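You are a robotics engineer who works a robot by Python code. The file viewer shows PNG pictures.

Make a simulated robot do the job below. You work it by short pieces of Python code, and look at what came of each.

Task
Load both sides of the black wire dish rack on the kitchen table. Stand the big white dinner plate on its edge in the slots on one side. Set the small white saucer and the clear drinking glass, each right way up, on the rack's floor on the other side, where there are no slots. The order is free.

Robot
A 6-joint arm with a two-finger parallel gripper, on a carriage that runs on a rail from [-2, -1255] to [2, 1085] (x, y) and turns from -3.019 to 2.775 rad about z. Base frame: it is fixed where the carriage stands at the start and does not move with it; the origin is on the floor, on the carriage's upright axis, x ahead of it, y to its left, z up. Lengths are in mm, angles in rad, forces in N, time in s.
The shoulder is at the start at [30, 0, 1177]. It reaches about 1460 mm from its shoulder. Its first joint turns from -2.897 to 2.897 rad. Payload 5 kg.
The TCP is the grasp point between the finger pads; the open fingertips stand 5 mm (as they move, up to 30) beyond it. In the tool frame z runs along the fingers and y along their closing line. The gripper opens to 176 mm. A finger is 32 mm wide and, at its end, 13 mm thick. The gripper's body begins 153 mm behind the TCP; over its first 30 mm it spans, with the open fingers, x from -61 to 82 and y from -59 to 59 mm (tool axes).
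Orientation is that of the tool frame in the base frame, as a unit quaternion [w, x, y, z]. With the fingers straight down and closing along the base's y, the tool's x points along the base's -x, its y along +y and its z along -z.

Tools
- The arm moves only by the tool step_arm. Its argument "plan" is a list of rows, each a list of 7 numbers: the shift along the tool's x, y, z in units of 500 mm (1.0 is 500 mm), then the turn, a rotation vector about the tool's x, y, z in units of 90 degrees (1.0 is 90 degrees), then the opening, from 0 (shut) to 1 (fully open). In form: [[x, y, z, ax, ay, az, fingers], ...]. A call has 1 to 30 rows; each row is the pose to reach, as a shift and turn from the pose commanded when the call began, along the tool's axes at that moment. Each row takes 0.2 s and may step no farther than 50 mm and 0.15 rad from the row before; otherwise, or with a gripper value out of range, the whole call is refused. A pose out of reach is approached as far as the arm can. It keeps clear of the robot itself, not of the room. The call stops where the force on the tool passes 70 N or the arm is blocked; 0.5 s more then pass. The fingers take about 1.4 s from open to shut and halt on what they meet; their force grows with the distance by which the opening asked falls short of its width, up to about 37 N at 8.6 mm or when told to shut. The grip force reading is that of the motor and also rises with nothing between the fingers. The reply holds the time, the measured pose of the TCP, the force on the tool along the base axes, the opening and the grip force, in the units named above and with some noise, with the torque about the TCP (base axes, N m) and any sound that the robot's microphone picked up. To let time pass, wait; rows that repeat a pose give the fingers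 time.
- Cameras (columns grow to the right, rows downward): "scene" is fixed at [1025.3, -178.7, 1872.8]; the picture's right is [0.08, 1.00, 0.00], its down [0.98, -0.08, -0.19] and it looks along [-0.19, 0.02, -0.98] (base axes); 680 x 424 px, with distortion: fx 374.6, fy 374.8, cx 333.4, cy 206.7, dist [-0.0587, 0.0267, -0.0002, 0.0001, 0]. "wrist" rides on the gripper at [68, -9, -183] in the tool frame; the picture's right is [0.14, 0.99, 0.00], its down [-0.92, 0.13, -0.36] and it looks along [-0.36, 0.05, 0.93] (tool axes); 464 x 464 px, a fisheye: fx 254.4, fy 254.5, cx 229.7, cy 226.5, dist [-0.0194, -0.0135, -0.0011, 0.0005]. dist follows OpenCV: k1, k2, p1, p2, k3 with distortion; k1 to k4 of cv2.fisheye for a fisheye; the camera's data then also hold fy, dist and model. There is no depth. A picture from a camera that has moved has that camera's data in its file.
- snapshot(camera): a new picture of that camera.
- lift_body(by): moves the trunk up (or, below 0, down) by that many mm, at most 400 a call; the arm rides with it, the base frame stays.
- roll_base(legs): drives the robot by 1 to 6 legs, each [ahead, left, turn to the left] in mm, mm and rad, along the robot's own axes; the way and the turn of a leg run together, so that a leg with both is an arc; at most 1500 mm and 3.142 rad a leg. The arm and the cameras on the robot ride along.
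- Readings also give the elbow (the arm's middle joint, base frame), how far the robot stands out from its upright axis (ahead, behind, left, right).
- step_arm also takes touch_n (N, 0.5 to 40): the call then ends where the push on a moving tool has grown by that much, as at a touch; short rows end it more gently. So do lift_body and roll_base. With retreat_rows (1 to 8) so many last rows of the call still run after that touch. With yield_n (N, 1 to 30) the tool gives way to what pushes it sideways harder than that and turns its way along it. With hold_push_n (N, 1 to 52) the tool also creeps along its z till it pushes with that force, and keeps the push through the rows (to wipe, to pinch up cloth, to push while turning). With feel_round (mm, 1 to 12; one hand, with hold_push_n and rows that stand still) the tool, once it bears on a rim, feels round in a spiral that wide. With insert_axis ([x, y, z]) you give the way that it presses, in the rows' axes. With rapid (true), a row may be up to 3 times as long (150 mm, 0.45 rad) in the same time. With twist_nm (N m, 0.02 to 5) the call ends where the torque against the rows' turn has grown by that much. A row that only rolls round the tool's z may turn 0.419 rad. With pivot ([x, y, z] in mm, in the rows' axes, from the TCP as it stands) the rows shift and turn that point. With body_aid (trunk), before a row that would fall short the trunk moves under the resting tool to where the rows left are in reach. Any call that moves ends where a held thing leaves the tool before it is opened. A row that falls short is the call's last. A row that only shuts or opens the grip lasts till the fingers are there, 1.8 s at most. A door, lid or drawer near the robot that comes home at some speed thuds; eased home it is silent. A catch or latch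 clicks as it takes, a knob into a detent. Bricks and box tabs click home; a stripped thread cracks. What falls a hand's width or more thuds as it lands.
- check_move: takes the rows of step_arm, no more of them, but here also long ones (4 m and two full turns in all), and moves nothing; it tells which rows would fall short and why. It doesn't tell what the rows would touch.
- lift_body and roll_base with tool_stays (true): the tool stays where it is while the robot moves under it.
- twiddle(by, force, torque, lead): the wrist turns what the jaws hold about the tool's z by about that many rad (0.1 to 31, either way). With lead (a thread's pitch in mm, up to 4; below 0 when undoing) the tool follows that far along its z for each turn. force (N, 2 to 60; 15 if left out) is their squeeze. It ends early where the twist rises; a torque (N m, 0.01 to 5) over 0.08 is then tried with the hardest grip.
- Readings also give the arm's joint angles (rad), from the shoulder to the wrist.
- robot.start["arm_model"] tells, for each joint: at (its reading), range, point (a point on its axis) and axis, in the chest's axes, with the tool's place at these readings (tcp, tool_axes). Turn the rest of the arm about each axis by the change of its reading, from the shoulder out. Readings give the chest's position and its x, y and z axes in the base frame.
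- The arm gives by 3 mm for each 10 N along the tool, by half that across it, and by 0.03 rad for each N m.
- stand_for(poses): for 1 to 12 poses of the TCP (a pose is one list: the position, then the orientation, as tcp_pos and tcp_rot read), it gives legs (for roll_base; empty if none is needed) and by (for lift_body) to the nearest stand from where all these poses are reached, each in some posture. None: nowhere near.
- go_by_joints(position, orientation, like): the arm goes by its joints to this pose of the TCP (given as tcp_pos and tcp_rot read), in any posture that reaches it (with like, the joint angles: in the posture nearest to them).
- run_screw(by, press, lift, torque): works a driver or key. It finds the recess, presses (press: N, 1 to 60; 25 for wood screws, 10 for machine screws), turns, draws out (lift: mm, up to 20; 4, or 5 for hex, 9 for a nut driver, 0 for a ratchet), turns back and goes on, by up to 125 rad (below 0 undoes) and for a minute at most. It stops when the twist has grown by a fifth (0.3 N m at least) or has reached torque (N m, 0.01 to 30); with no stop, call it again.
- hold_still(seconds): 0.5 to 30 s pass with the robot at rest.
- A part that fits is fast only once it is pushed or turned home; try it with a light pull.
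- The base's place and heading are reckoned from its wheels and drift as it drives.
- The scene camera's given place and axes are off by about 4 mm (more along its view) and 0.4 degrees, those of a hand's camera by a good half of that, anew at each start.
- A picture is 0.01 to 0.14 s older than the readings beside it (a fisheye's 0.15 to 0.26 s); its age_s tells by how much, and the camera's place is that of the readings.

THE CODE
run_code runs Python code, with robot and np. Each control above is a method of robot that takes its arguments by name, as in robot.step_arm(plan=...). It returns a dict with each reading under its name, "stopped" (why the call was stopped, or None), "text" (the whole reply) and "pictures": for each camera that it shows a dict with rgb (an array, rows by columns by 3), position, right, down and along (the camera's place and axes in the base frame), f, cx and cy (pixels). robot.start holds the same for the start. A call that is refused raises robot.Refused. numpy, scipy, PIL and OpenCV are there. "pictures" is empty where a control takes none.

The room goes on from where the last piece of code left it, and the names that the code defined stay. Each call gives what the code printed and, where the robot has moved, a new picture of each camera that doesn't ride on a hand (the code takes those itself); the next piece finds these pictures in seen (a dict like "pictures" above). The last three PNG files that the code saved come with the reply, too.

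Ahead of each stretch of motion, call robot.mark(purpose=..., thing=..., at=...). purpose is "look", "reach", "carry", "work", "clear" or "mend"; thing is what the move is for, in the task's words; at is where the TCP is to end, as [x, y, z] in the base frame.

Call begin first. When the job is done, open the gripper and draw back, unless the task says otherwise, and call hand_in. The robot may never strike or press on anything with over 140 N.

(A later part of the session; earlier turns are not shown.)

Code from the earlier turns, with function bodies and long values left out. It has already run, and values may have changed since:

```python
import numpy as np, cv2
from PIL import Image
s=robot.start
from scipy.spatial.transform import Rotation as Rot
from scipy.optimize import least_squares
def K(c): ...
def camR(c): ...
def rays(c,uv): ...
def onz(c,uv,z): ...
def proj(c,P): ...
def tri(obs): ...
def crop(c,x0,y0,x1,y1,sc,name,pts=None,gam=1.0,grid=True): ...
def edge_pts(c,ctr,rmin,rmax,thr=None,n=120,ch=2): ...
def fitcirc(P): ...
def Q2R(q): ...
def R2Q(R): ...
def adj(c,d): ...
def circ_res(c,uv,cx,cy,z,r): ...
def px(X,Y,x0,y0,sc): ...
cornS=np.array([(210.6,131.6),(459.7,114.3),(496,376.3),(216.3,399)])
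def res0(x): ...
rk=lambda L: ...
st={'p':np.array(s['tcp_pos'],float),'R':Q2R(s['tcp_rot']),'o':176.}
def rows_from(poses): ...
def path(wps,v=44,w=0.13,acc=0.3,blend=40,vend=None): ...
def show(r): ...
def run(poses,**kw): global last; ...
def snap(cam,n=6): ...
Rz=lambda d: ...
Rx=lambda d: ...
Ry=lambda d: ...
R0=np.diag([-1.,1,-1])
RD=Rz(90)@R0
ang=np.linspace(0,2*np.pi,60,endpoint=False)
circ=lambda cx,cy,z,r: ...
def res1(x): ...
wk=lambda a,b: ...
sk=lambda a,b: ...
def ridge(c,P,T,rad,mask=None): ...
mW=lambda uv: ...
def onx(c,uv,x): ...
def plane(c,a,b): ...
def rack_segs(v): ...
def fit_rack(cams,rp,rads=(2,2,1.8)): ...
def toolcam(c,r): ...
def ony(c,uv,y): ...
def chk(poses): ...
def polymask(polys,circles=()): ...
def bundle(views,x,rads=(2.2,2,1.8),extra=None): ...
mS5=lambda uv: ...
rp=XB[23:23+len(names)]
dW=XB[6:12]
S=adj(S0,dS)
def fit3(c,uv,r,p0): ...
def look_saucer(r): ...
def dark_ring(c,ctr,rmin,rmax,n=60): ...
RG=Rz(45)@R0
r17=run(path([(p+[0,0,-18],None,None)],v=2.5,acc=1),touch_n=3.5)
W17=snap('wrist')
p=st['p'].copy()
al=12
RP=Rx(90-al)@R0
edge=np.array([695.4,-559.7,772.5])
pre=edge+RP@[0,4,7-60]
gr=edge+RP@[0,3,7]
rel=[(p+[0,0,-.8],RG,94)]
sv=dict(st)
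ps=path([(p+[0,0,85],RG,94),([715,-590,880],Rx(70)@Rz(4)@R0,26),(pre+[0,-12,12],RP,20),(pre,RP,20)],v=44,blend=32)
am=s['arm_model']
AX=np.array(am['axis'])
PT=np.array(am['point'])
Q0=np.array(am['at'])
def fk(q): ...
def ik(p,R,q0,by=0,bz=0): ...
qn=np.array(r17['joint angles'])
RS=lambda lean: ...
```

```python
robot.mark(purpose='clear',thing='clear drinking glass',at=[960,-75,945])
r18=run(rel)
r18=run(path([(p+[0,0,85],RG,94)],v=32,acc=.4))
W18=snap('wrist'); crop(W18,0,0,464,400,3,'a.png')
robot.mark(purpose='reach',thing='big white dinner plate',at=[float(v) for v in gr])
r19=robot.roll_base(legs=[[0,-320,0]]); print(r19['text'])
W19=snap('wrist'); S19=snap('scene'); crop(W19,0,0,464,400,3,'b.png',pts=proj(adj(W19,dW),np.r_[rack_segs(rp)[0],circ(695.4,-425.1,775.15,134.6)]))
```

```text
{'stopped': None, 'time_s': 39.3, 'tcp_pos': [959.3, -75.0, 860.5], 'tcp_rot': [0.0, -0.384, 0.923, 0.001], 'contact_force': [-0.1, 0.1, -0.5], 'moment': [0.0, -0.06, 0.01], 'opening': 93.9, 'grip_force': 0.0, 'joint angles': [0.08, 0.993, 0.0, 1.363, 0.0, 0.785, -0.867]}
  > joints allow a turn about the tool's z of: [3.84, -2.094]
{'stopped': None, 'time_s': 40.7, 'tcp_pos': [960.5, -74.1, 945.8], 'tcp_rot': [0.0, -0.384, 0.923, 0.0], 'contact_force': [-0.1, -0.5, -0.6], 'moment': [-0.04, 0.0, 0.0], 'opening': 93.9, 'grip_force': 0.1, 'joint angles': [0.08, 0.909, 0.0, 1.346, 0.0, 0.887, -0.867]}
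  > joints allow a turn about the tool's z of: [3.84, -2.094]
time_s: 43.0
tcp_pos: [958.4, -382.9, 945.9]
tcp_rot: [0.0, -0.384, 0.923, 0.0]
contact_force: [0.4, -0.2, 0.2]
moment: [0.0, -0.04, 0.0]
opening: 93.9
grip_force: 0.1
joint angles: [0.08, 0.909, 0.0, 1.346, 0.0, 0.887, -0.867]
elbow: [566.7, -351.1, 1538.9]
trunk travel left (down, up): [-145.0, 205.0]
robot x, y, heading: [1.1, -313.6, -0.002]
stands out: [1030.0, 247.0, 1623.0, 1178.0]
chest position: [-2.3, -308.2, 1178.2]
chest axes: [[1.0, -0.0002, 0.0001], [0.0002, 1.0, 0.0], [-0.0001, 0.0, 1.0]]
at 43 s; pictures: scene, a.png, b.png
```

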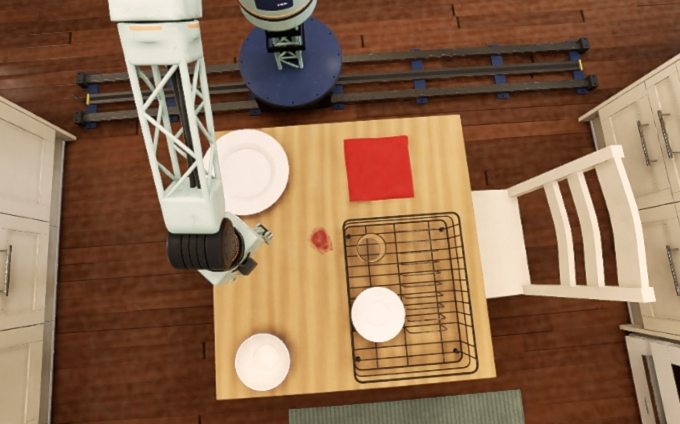

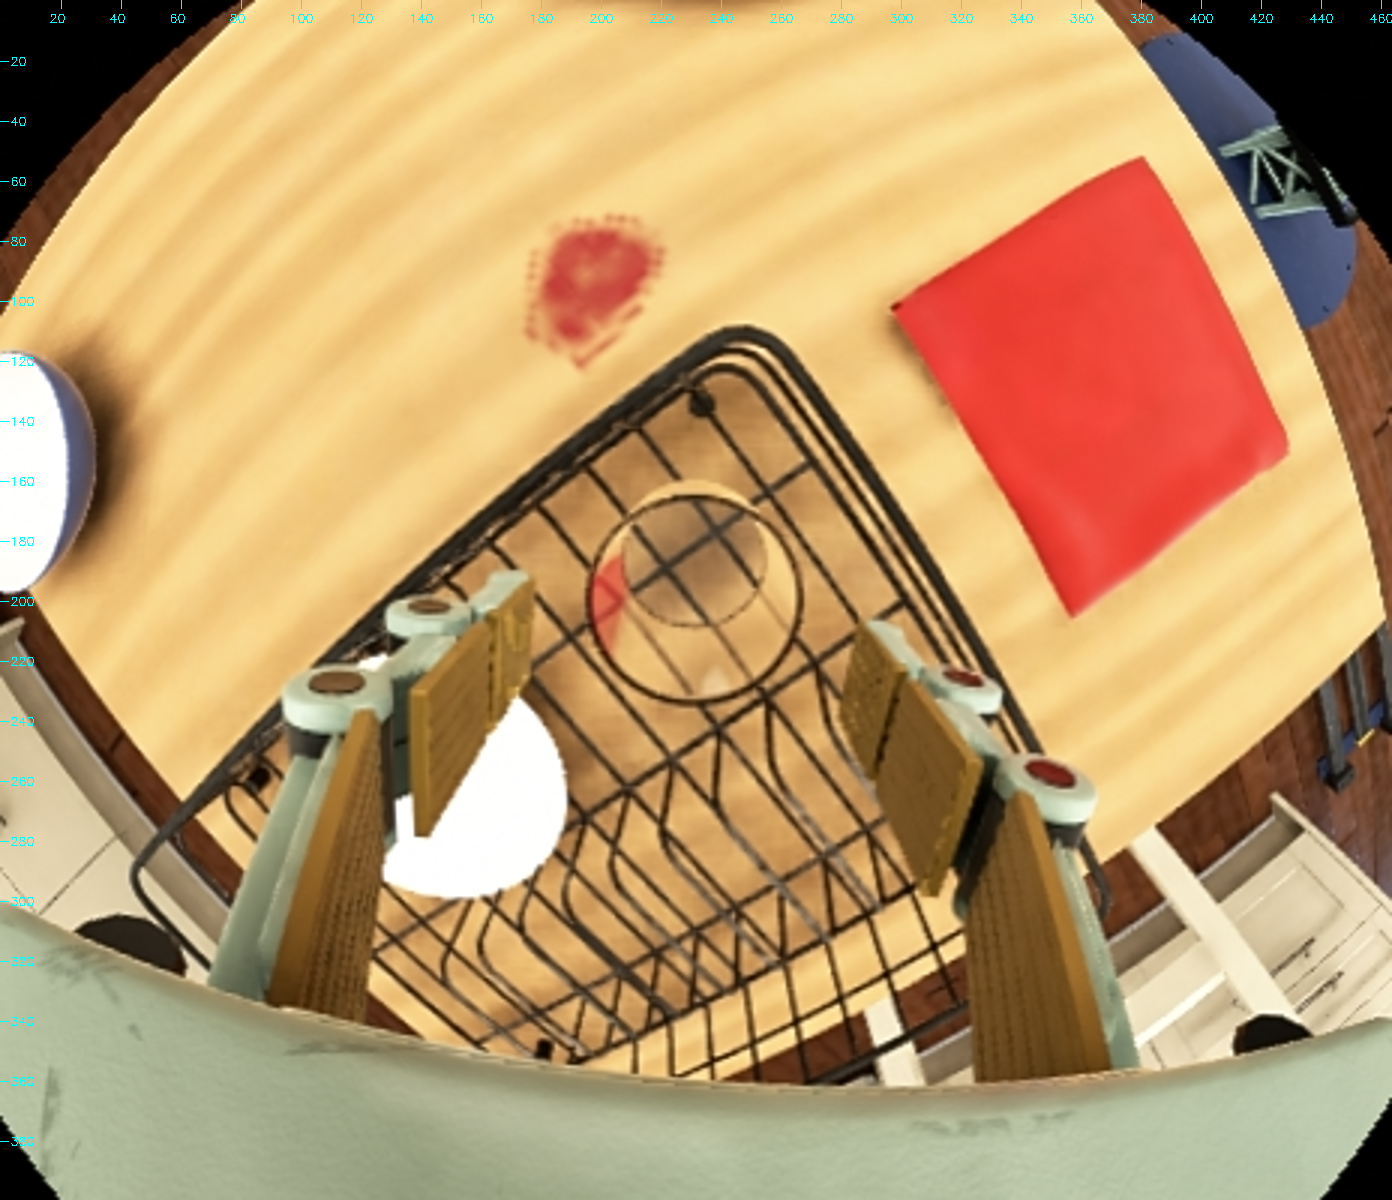

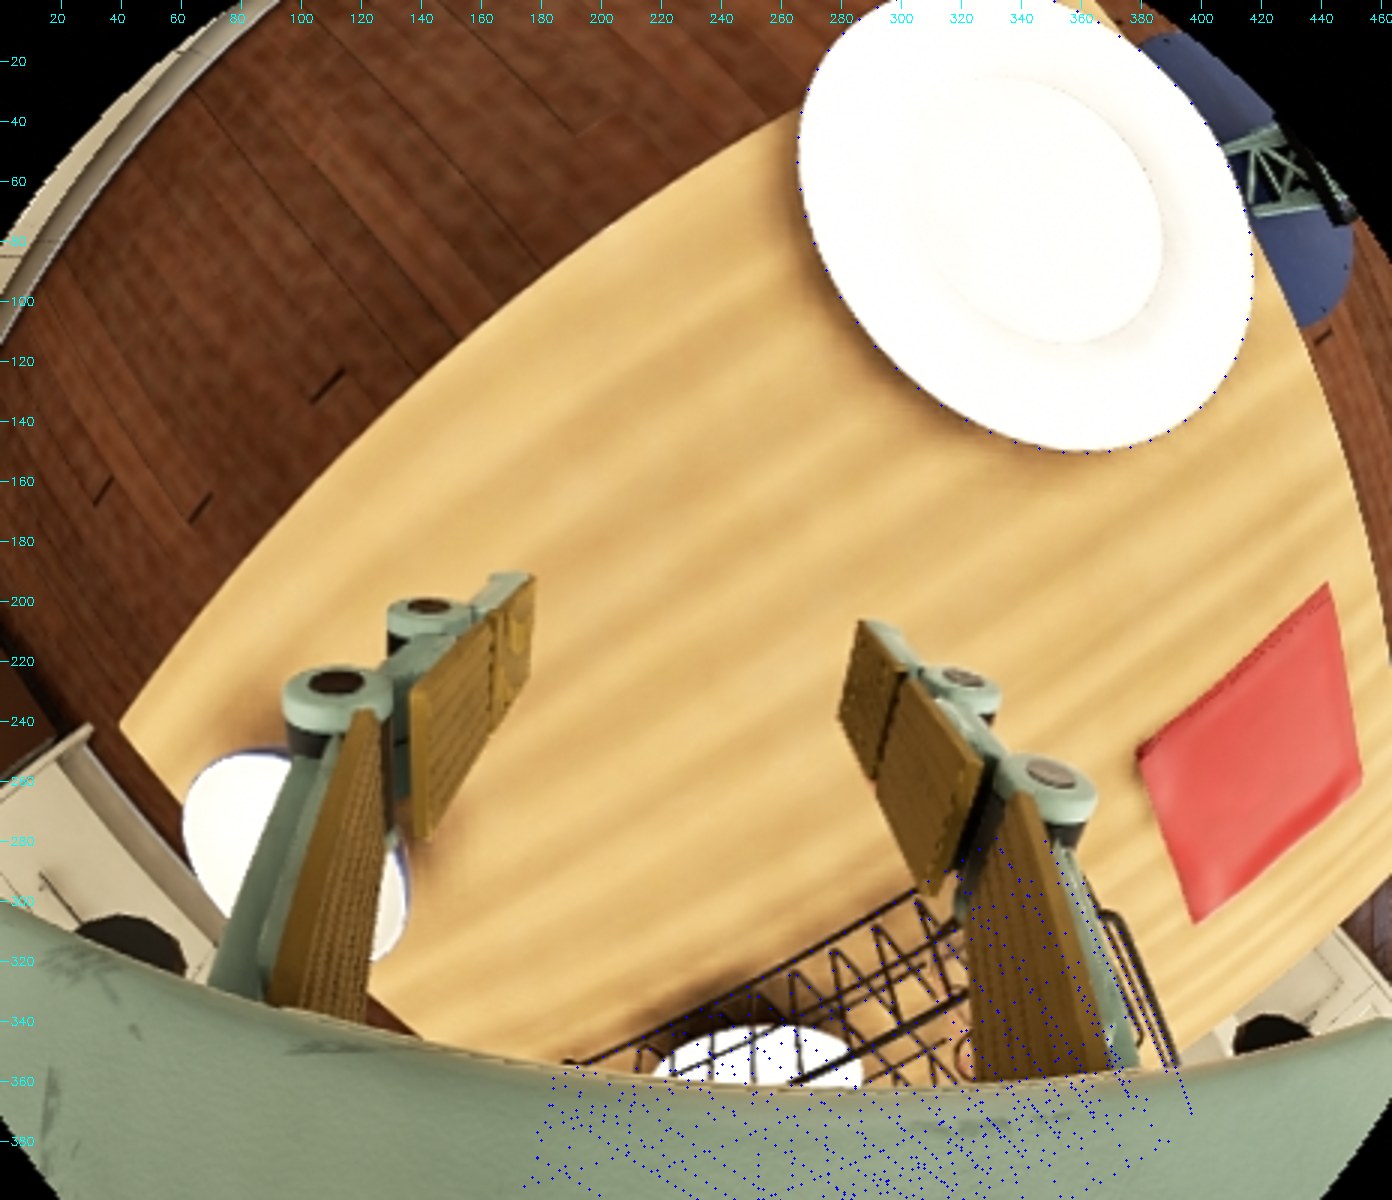

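```python
st.update(p=np.array(r19['tcp_pos'],float),R=RG)
ps=path([([725,-600,870],Rx(68)@Rz(5)@R0,28),(pre+[0,-12,10],RP,20),(pre,RP,20)],v=44,blend=30)
if chk(ps+[(gr,RP,20)]):
    r20=run(ps)
    W20=snap('wrist'); c=adj(W20,dW)
    ln=np.c_[np.arange(550,1000,10.),np.full(45,-535.),np.full(45,745.6)]
    crop(W20,0,0,464,400,3,'a.png',pts=proj(c,np.r_[circ(695.4,-425.1,775.15,134.6),ln]))
    crop(W20,170,100,310,340,6,'b.png',gam=3)
    crop(W19,260,0,425,160,7,'c.png',gam=14)
```

```text
every row is in reach
{'stopped': None, 'time_s': 46.8, 'tcp_pos': [696.1, -612.8, 788.6], 'tcp_rot': [-0.001, -0.002, 0.777, 0.629], 'contact_force': [0.8, -0.7, -0.7], 'moment': [0.07, -0.01, 0.01], 'opening': 19.0, 'grip_force': 0.1, 'joint angles': [0.756, 1.4, 0.0, 1.227, 0.799, 1.721, -1.201]}
  > joints allow a turn about the tool's z of: [4.189, -1.745]
at 47 s; pictures: scene, a.png, b.png, c.png
```

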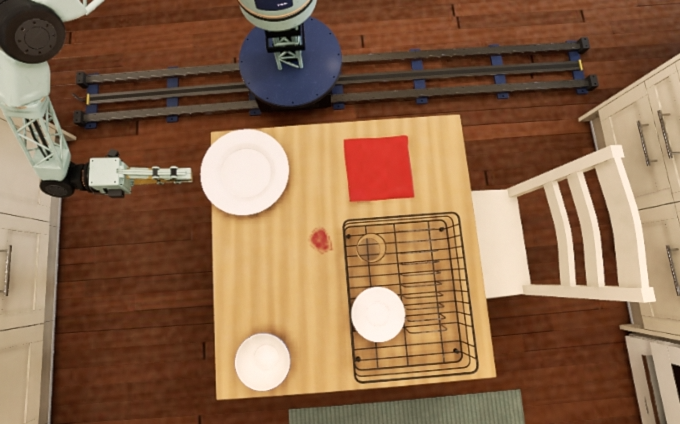

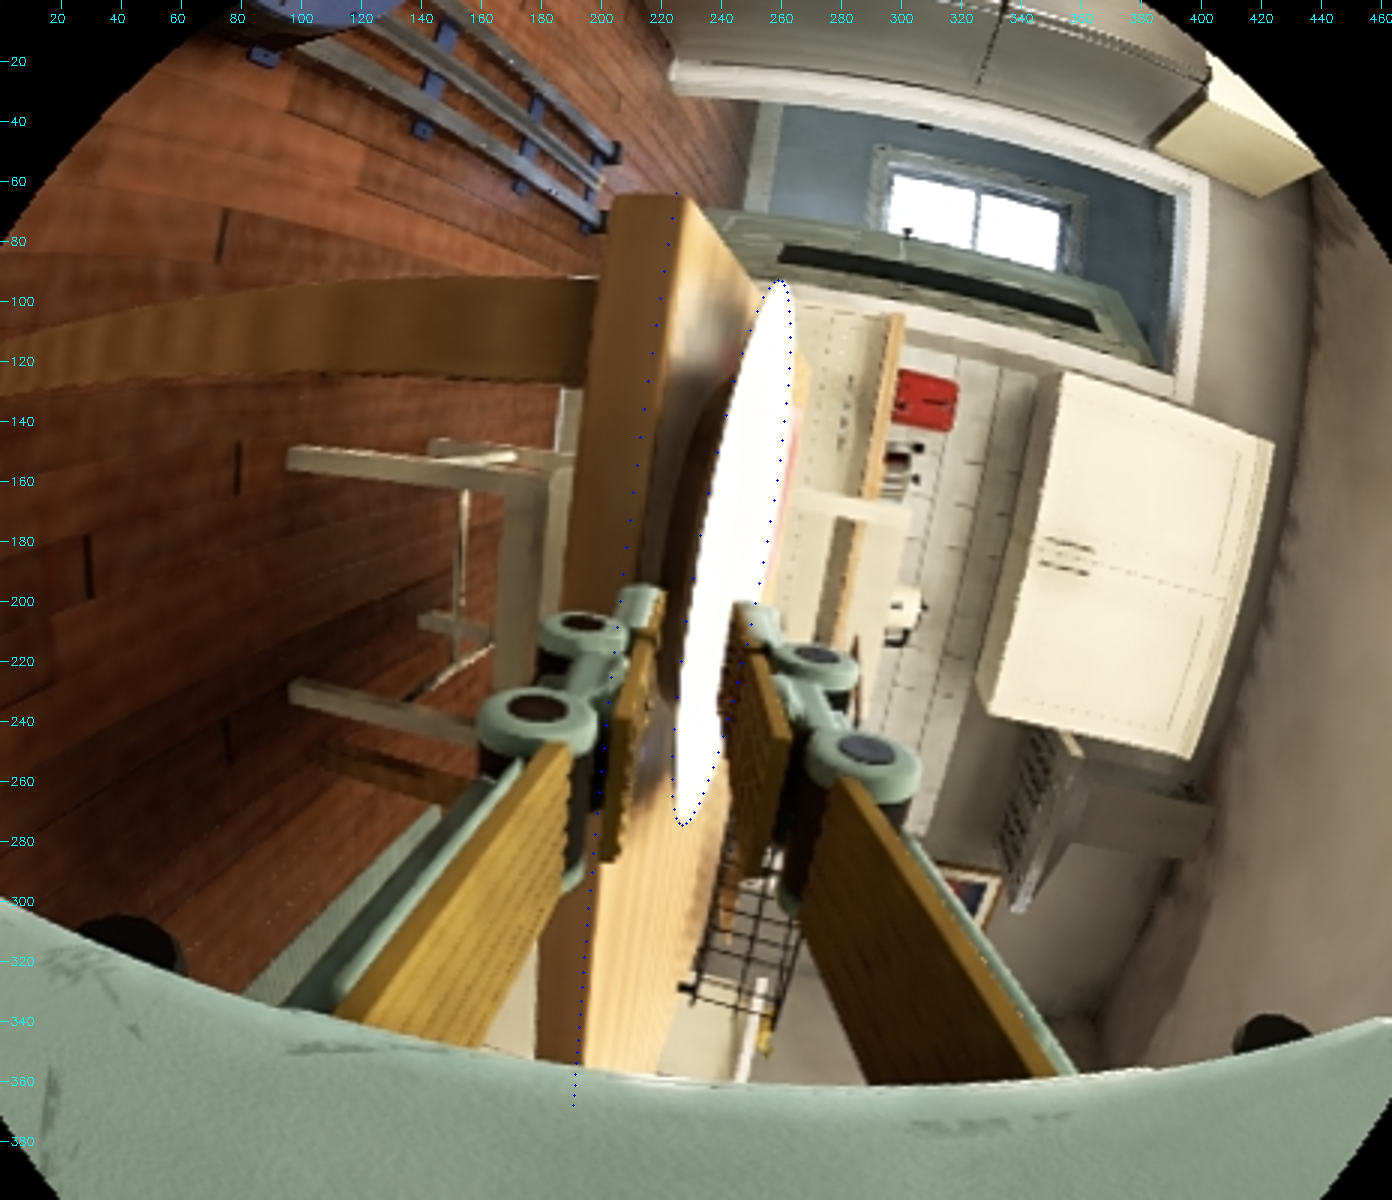

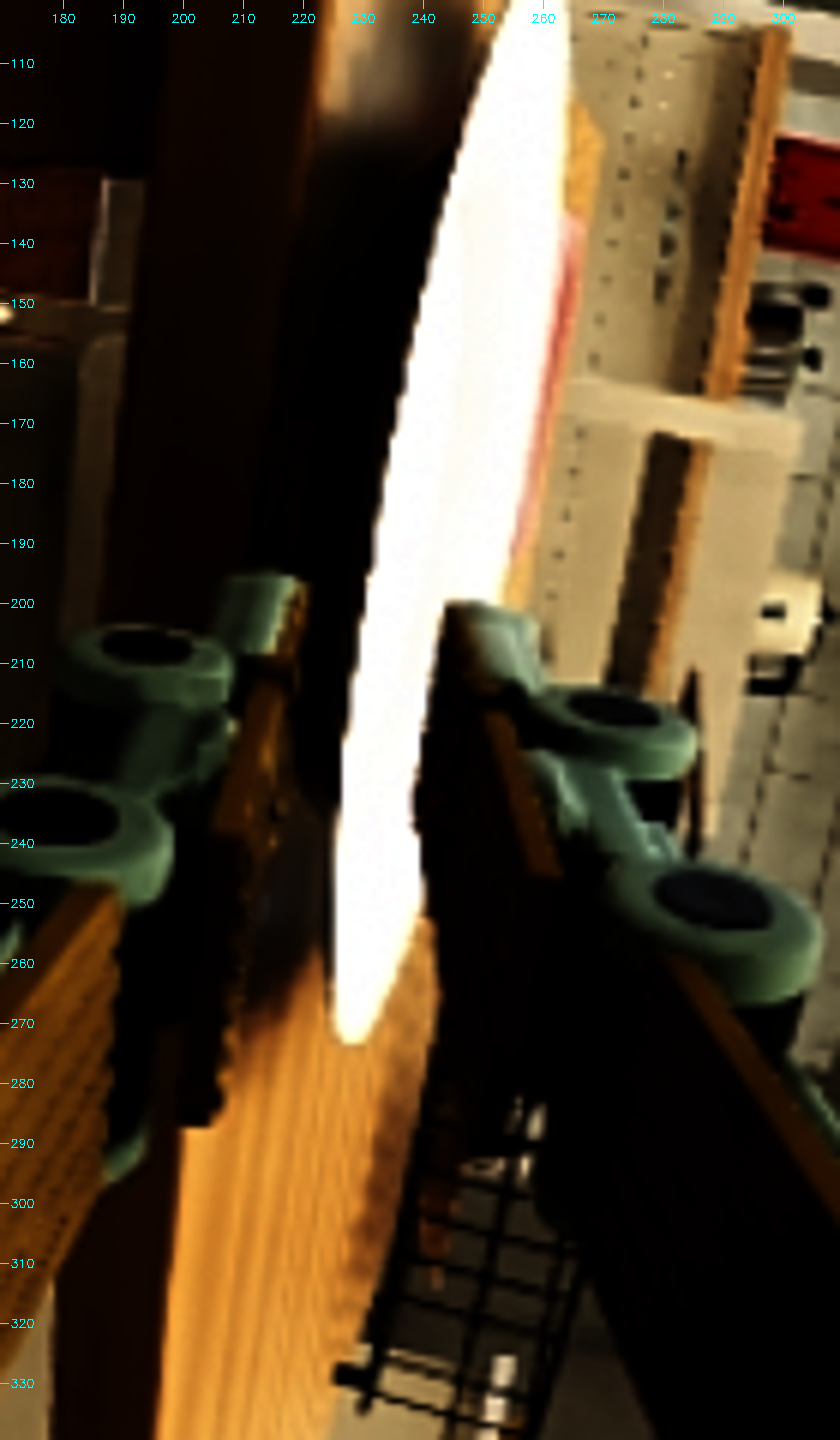

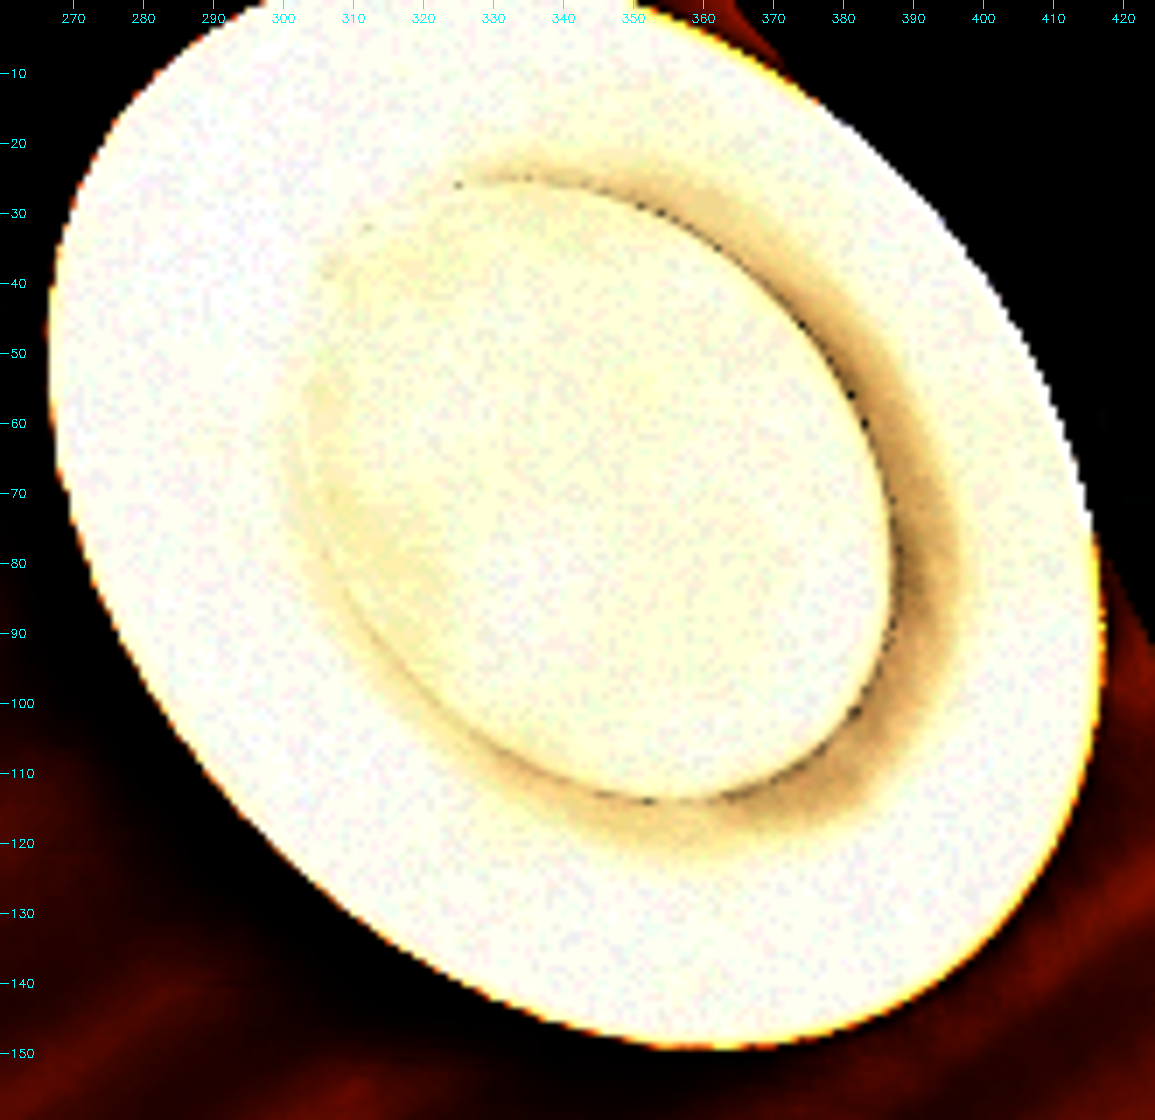

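```python
c=adj(W20,dW); print(c['position'])
# rectified side view: pinhole looking along +y
def rect(c,name,x0,x1,z0,z1,y,sc,gam=.55,pts=None):
    xs=np.arange(x0,x1,1/sc); zs=np.arange(z1,z0,-1/sc); XX,ZZ=np.meshgrid(xs,zs)
    uv=proj(c,np.c_[XX.ravel(),np.full(XX.size,y),ZZ.ravel()]).astype(np.float32)
    a=cv2.remap(c['rgb'],uv[:,0].reshape(XX.shape),uv[:,1].reshape(XX.shape),cv2.INTER_CUBIC); a=(255*(a/255.)**gam).astype(np.uint8)
    for z in range(int(z0),int(z1),5):
        Y=int((z1-z)*sc); cv2.line(a,(0,Y),(12,Y),(0,255,255),1); cv2.putText(a,str(z),(14,Y+4),0,.4,(0,255,255),1); cv2.line(a,(int((665-x0)*sc),Y),(int((665-x0)*sc)+8,Y),(0,255,255),1)
    if pts is not None:
        P=c['position']+(pts-c['position'])*((y-c['position'][1])/(pts[:,1]-c['position'][1]))[:,None]
        for q in P: cv2.circle(a,(int((q[0]-x0)*sc),int((z1-q[2])*sc)),1,(0,0,255),-1)
    Image.fromarray(a).save(name)
rect(c,'a.png',560,790,730,810,-559.7,7,pts=np.r_[circ(695.4,-425.1,749,80)[30:],circ(695.4,-425.1,762,92)[30:]])
rect(c,'b.png',560,790,730,810,-559.7,7,gam=.45)
c19=adj(W19,dW)
e19=edge_pts(W19,(342,72),40,100,thr=215); e19=e19[(e19[:,1]>6)&(np.hypot(e19[:,0]-230,e19[:,1]-227)<252)]
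print(np.array(fitcirc(onz(c19,e19,775.15))))
w=np.array([px(a,b,260,0,7) for a,b in [(458,185),(528,177),(640,205),(718,245),(802,325),(850,395),(893,520),(888,640),(857,711),(790,775),(725,797),(648,801),(597,793),(490,745),(385,652),(368,227)]])
for z in(752,756,760): print(z,np.array(fitcirc(onz(c19,w,z))))
w=np.array([px(a,b,260,0,7) for a,b in [(530,155),(700,185),(850,305),(930,430),(965,560),(945,690),(860,815),(680,862),(550,825),(420,740),(320,590),(287,470)]])
for z in(762,766,770): print(z,np.array(fitcirc(onz(c19,w,z))))
```

```text
[ 626.33 -794.14  815.65]
[ 695.33 -424.7   133.36    7.75]
752 [ 691.95 -425.55   79.59    0.28]
756 [ 694.33 -425.71   78.74    0.28]
760 [ 696.71 -425.86   77.89    0.28]
762 [ 690.86 -419.72   89.67    1.22]
766 [ 693.32 -419.94   88.69    1.21]
770 [ 695.77 -420.17   87.7     1.19]
at 47 s; pictures: a.png, b.png
```

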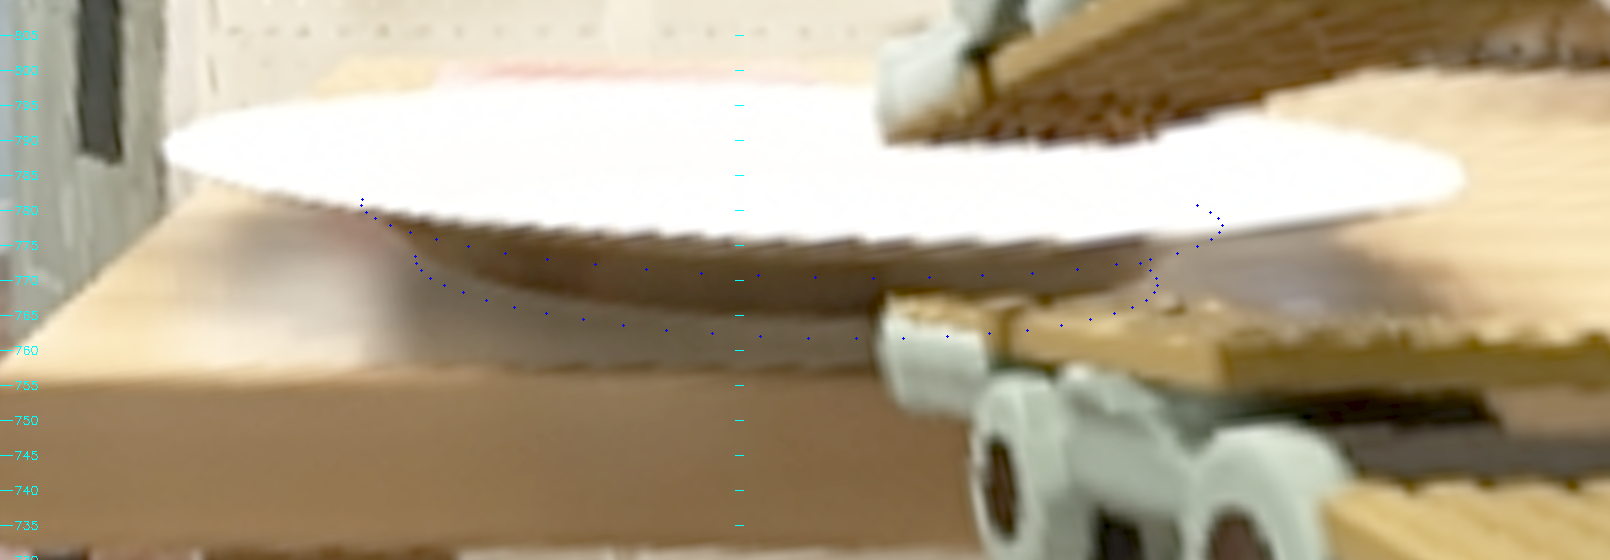

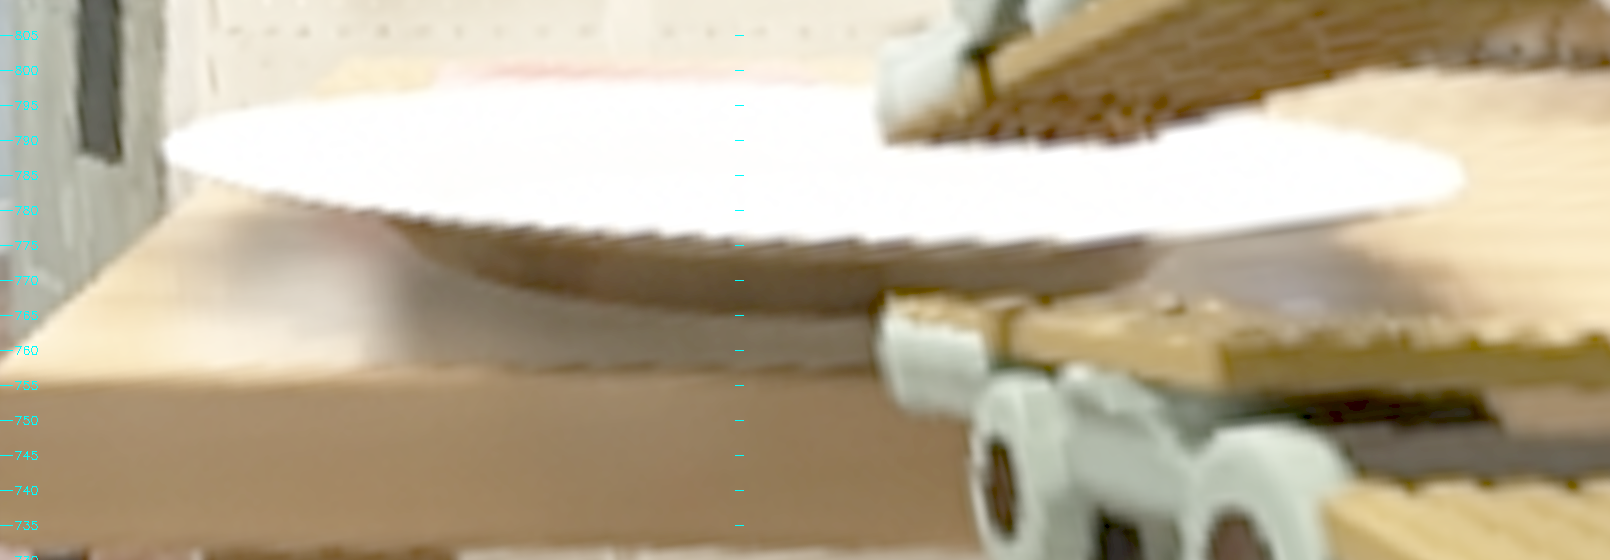

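```python
st['p']=st['p']+[.5,-1.5,1.2]
al=10; RP=Rx(90-al)@R0
gr=np.array([695.4,-552.2,778.3])
robot.mark(purpose='reach',thing='big white dinner plate',at=[float(v) for v in gr])
ps=path([([695.4,-593,780.5],RP,15),(gr,RP,15)],v=5,acc=1,blend=5)
r21=run(ps,touch_n=4)
W21=snap('wrist'); c=adj(W21,dW)
rect(c,'a.png',580,790,730,810,-535,7,gam=.45); crop(W21,170,100,310,340,5,'b.png')
```

```text
{'stopped': None, 'time_s': 50.1, 'tcp_pos': [697.2, -553.0, 777.1], 'tcp_rot': [-0.001, -0.002, 0.767, 0.642], 'contact_force': [0.2, 0.3, -0.2], 'moment': [-0.04, -0.02, -0.03], 'opening': 16.0, 'grip_force': 0.1, 'joint angles': [0.705, 1.395, 0.0, 1.328, 0.848, 1.67, -1.258]}
  > joints allow a turn about the tool's z of: [4.189, -1.745]
at 50 s; pictures: scene, a.png, b.png
```

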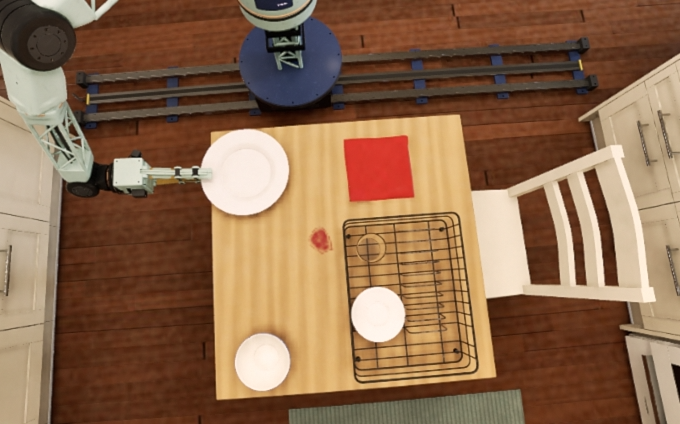

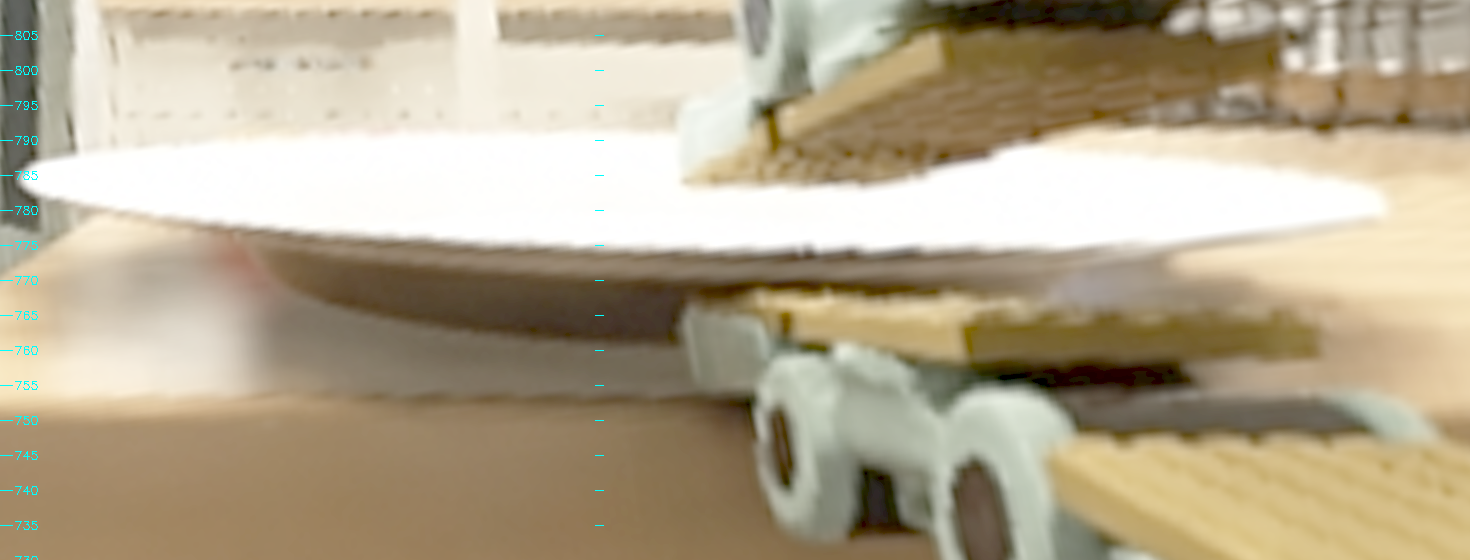

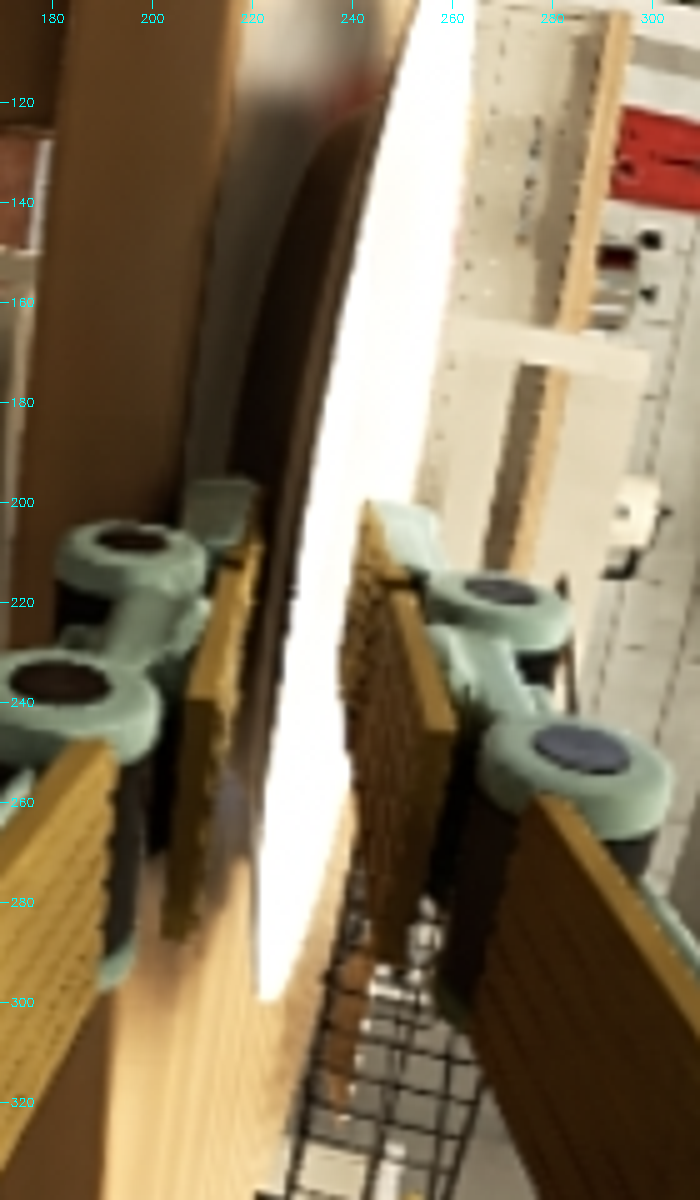

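```python
p=st['p'].copy()
r22=run([(p,RP,0)])
W22=snap('wrist')
robot.mark(purpose='carry',thing='big white dinner plate',at=[1045,33,1035])
if r22['opening']>1.5:
    r23=run(path([(p+[0,0,35],RP,0)],v=12,acc=.35))
    W23=snap('wrist')
    crop(np.hstack([W22['rgb'][:,160:320],W23['rgb'][:,160:320]]),0,60,320,340,4,'a.png')
```

```text
{'stopped': None, 'time_s': 50.6, 'tcp_pos': [697.8, -549.9, 775.6], 'tcp_rot': [0.0, -0.003, 0.767, 0.642], 'contact_force': [-0.5, -0.2, -0.3], 'moment': [-0.04, -0.04, -0.01], 'opening': 2.6, 'grip_force': 31.8, 'joint angles': [0.705, 1.395, 0.0, 1.328, 0.848, 1.669, -1.258]}
  > mean force: [0.16, 0.5, -0.25]
  > joints allow a turn about the tool's z of: [4.189, -1.745]
{'stopped': None, 'time_s': 52.2, 'tcp_pos': [694.3, -551.6, 811.9], 'tcp_rot': [-0.003, -0.001, 0.767, 0.641], 'contact_force': [-0.2, 1.0, -6.1], 'moment': [-0.76, -0.06, -0.04], 'opening': 3.5, 'grip_force': 31.8, 'joint angles': [0.707, 1.342, 0.0, 1.372, 0.846, 1.676, -1.246]}
  > joints allow a turn about the tool's z of: [4.189, -1.745]
at 52 s; pictures: scene, a.png
```

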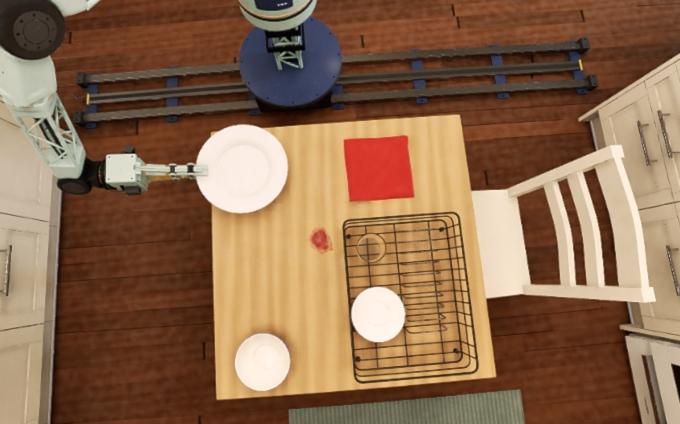

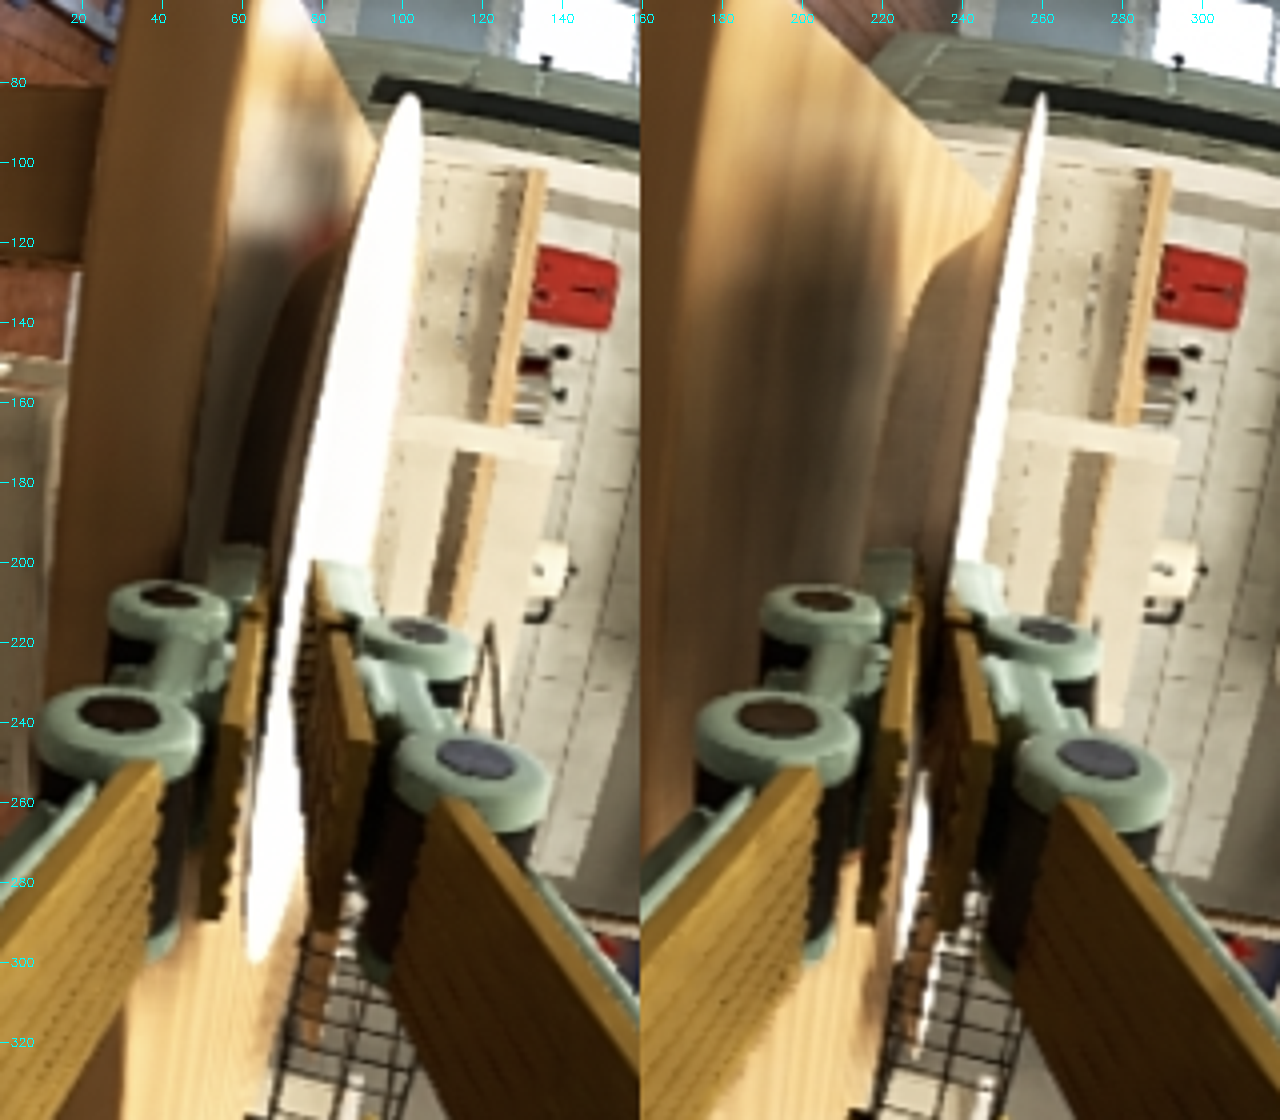

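```python
def ss(t,a,b):
    u=np.clip((t-a)/(b-a),0,1); return u*u*(3-2*u)
Ct=np.array([0,18,126.])
C0=st['p']+RP@Ct; C1=np.array([1040,31,1040.])
ps=[];N=30
for i in range(1,N+1):
    t=i/N
    R=Rz(90*ss(t,.25,1))@Rx(80-91*ss(t,.03,.72))@R0
    C=np.r_[C0[:2]+(C1-C0)[:2]*ss(t,.25,1),C0[2]+(C1-C0)[2]*ss(t,0,.6)]
    ps.append((C-R@Ct,R,0))
pv=(st['p'],st['R'])
for q in ps:
    Rp=q[1]@Rx(-4); rim=q[0]+(np.c_[135*np.cos(ang),0*ang,128+135*np.sin(ang)])@Rp.T
    over=rim[(rim[:,0]>860)&(rim[:,1]>-170)]
    print(q[0],round(np.linalg.norm(q[0]-pv[0])),round(Rot.from_matrix(pv[1].T@q[1]).magnitude(),3),rim[:,2].min().round(),over[:,2].min().round() if len(over) else '')
    pv=q
ok=chk(ps)
```

```text
[ 695.4  -552.2   815.37] 2 0.0 788.0 
[ 695.4  -552.14  822.87] 7 0.013 792.0 
[ 695.4  -551.88  836.21] 13 0.033 797.0 
[ 695.4  -551.21  854.63] 18 0.05 802.0 
[ 695.4  -549.86  877.34] 23 0.066 808.0 
[ 695.4  -547.51  903.48] 26 0.079 814.0 
[ 695.4  -543.88  932.18] 29 0.091 821.0 
[ 696.16 -538.09  962.49] 31 0.1 828.0 
[ 701.93 -526.18  993.46] 34 0.108 836.0 
[ 712.53 -507.89 1024.12] 37 0.117 844.0 
[ 726.89 -483.72 1053.54] 41 0.124 853.0 
[ 743.9  -454.35 1080.86] 44 0.13 862.0 
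[ 762.5  -420.68 1105.33] 46 0.134 871.0 
[ 781.81 -383.76 1126.29] 47 0.137 880.0 
[ 801.14 -344.79 1143.26] 47 0.137 889.0 
[ 820.12 -304.97 1155.84] 46 0.135 896.0 
[ 838.64 -265.46 1163.79] 44 0.132 902.0 
[ 856.88 -227.23 1166.9 ] 42 0.127 904.0 939.0
[ 875.18 -191.04 1167.26] 41 0.12 905.0 916.0
[ 893.97 -157.36 1167.25] 39 0.112 905.0 906.0
[ 913.7  -126.42 1167.14] 37 0.105 906.0 906.0
[ 934.56  -98.15 1167.12] 35 0.098 906.0 906.0
[ 954.73  -71.69 1167.12] 33 0.093 906.0 906.0
[ 973.42  -47.25 1167.12] 31 0.086 906.0 906.0
[ 990.26  -25.29 1167.12] 28 0.077 906.0 906.0
[1004.88   -6.28 1167.12] 24 0.067 906.0 906.0
[1016.9     9.33 1167.12] 20 0.055 906.0 906.0
[1025.95   21.06 1167.12] 15 0.041 906.0 906.0
[1031.65   28.44 1167.12] 9 0.026 906.0 906.0
[1033.63   31.   1167.12] 3 0.009 906.0 906.0
every row is in reach
at 52 s; pictures: scene
```

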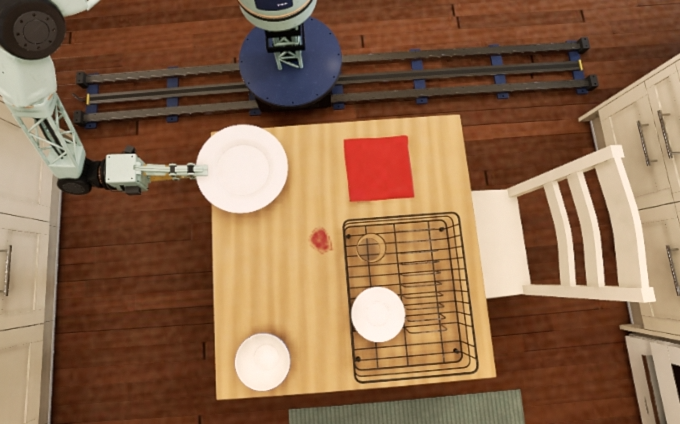

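```python
r24=run(ps)
W24=snap('wrist'); S24=snap('scene')
crop(W24,0,0,464,400,3,'a.png',pts=proj(adj(W24,dW),rack_segs(rp)[0]))
crop(W24,170,70,310,320,6,'b.png')
```

```text
{'stopped': None, 'time_s': 58.9, 'tcp_pos': [1032.8, 32.3, 1164.3], 'tcp_rot': [0.071, -0.703, 0.704, -0.067], 'contact_force': [0.7, -0.5, -5.8], 'moment': [-0.09, 0.06, 0.01], 'opening': 2.7, 'grip_force': 32.1, 'joint angles': [-0.347, 0.881, 0.0, 0.922, -0.068, 1.154, -1.201]}
  > joints allow a turn about the tool's z of: [4.189, -1.745]
at 59 s; pictures: scene, a.png, b.png
```

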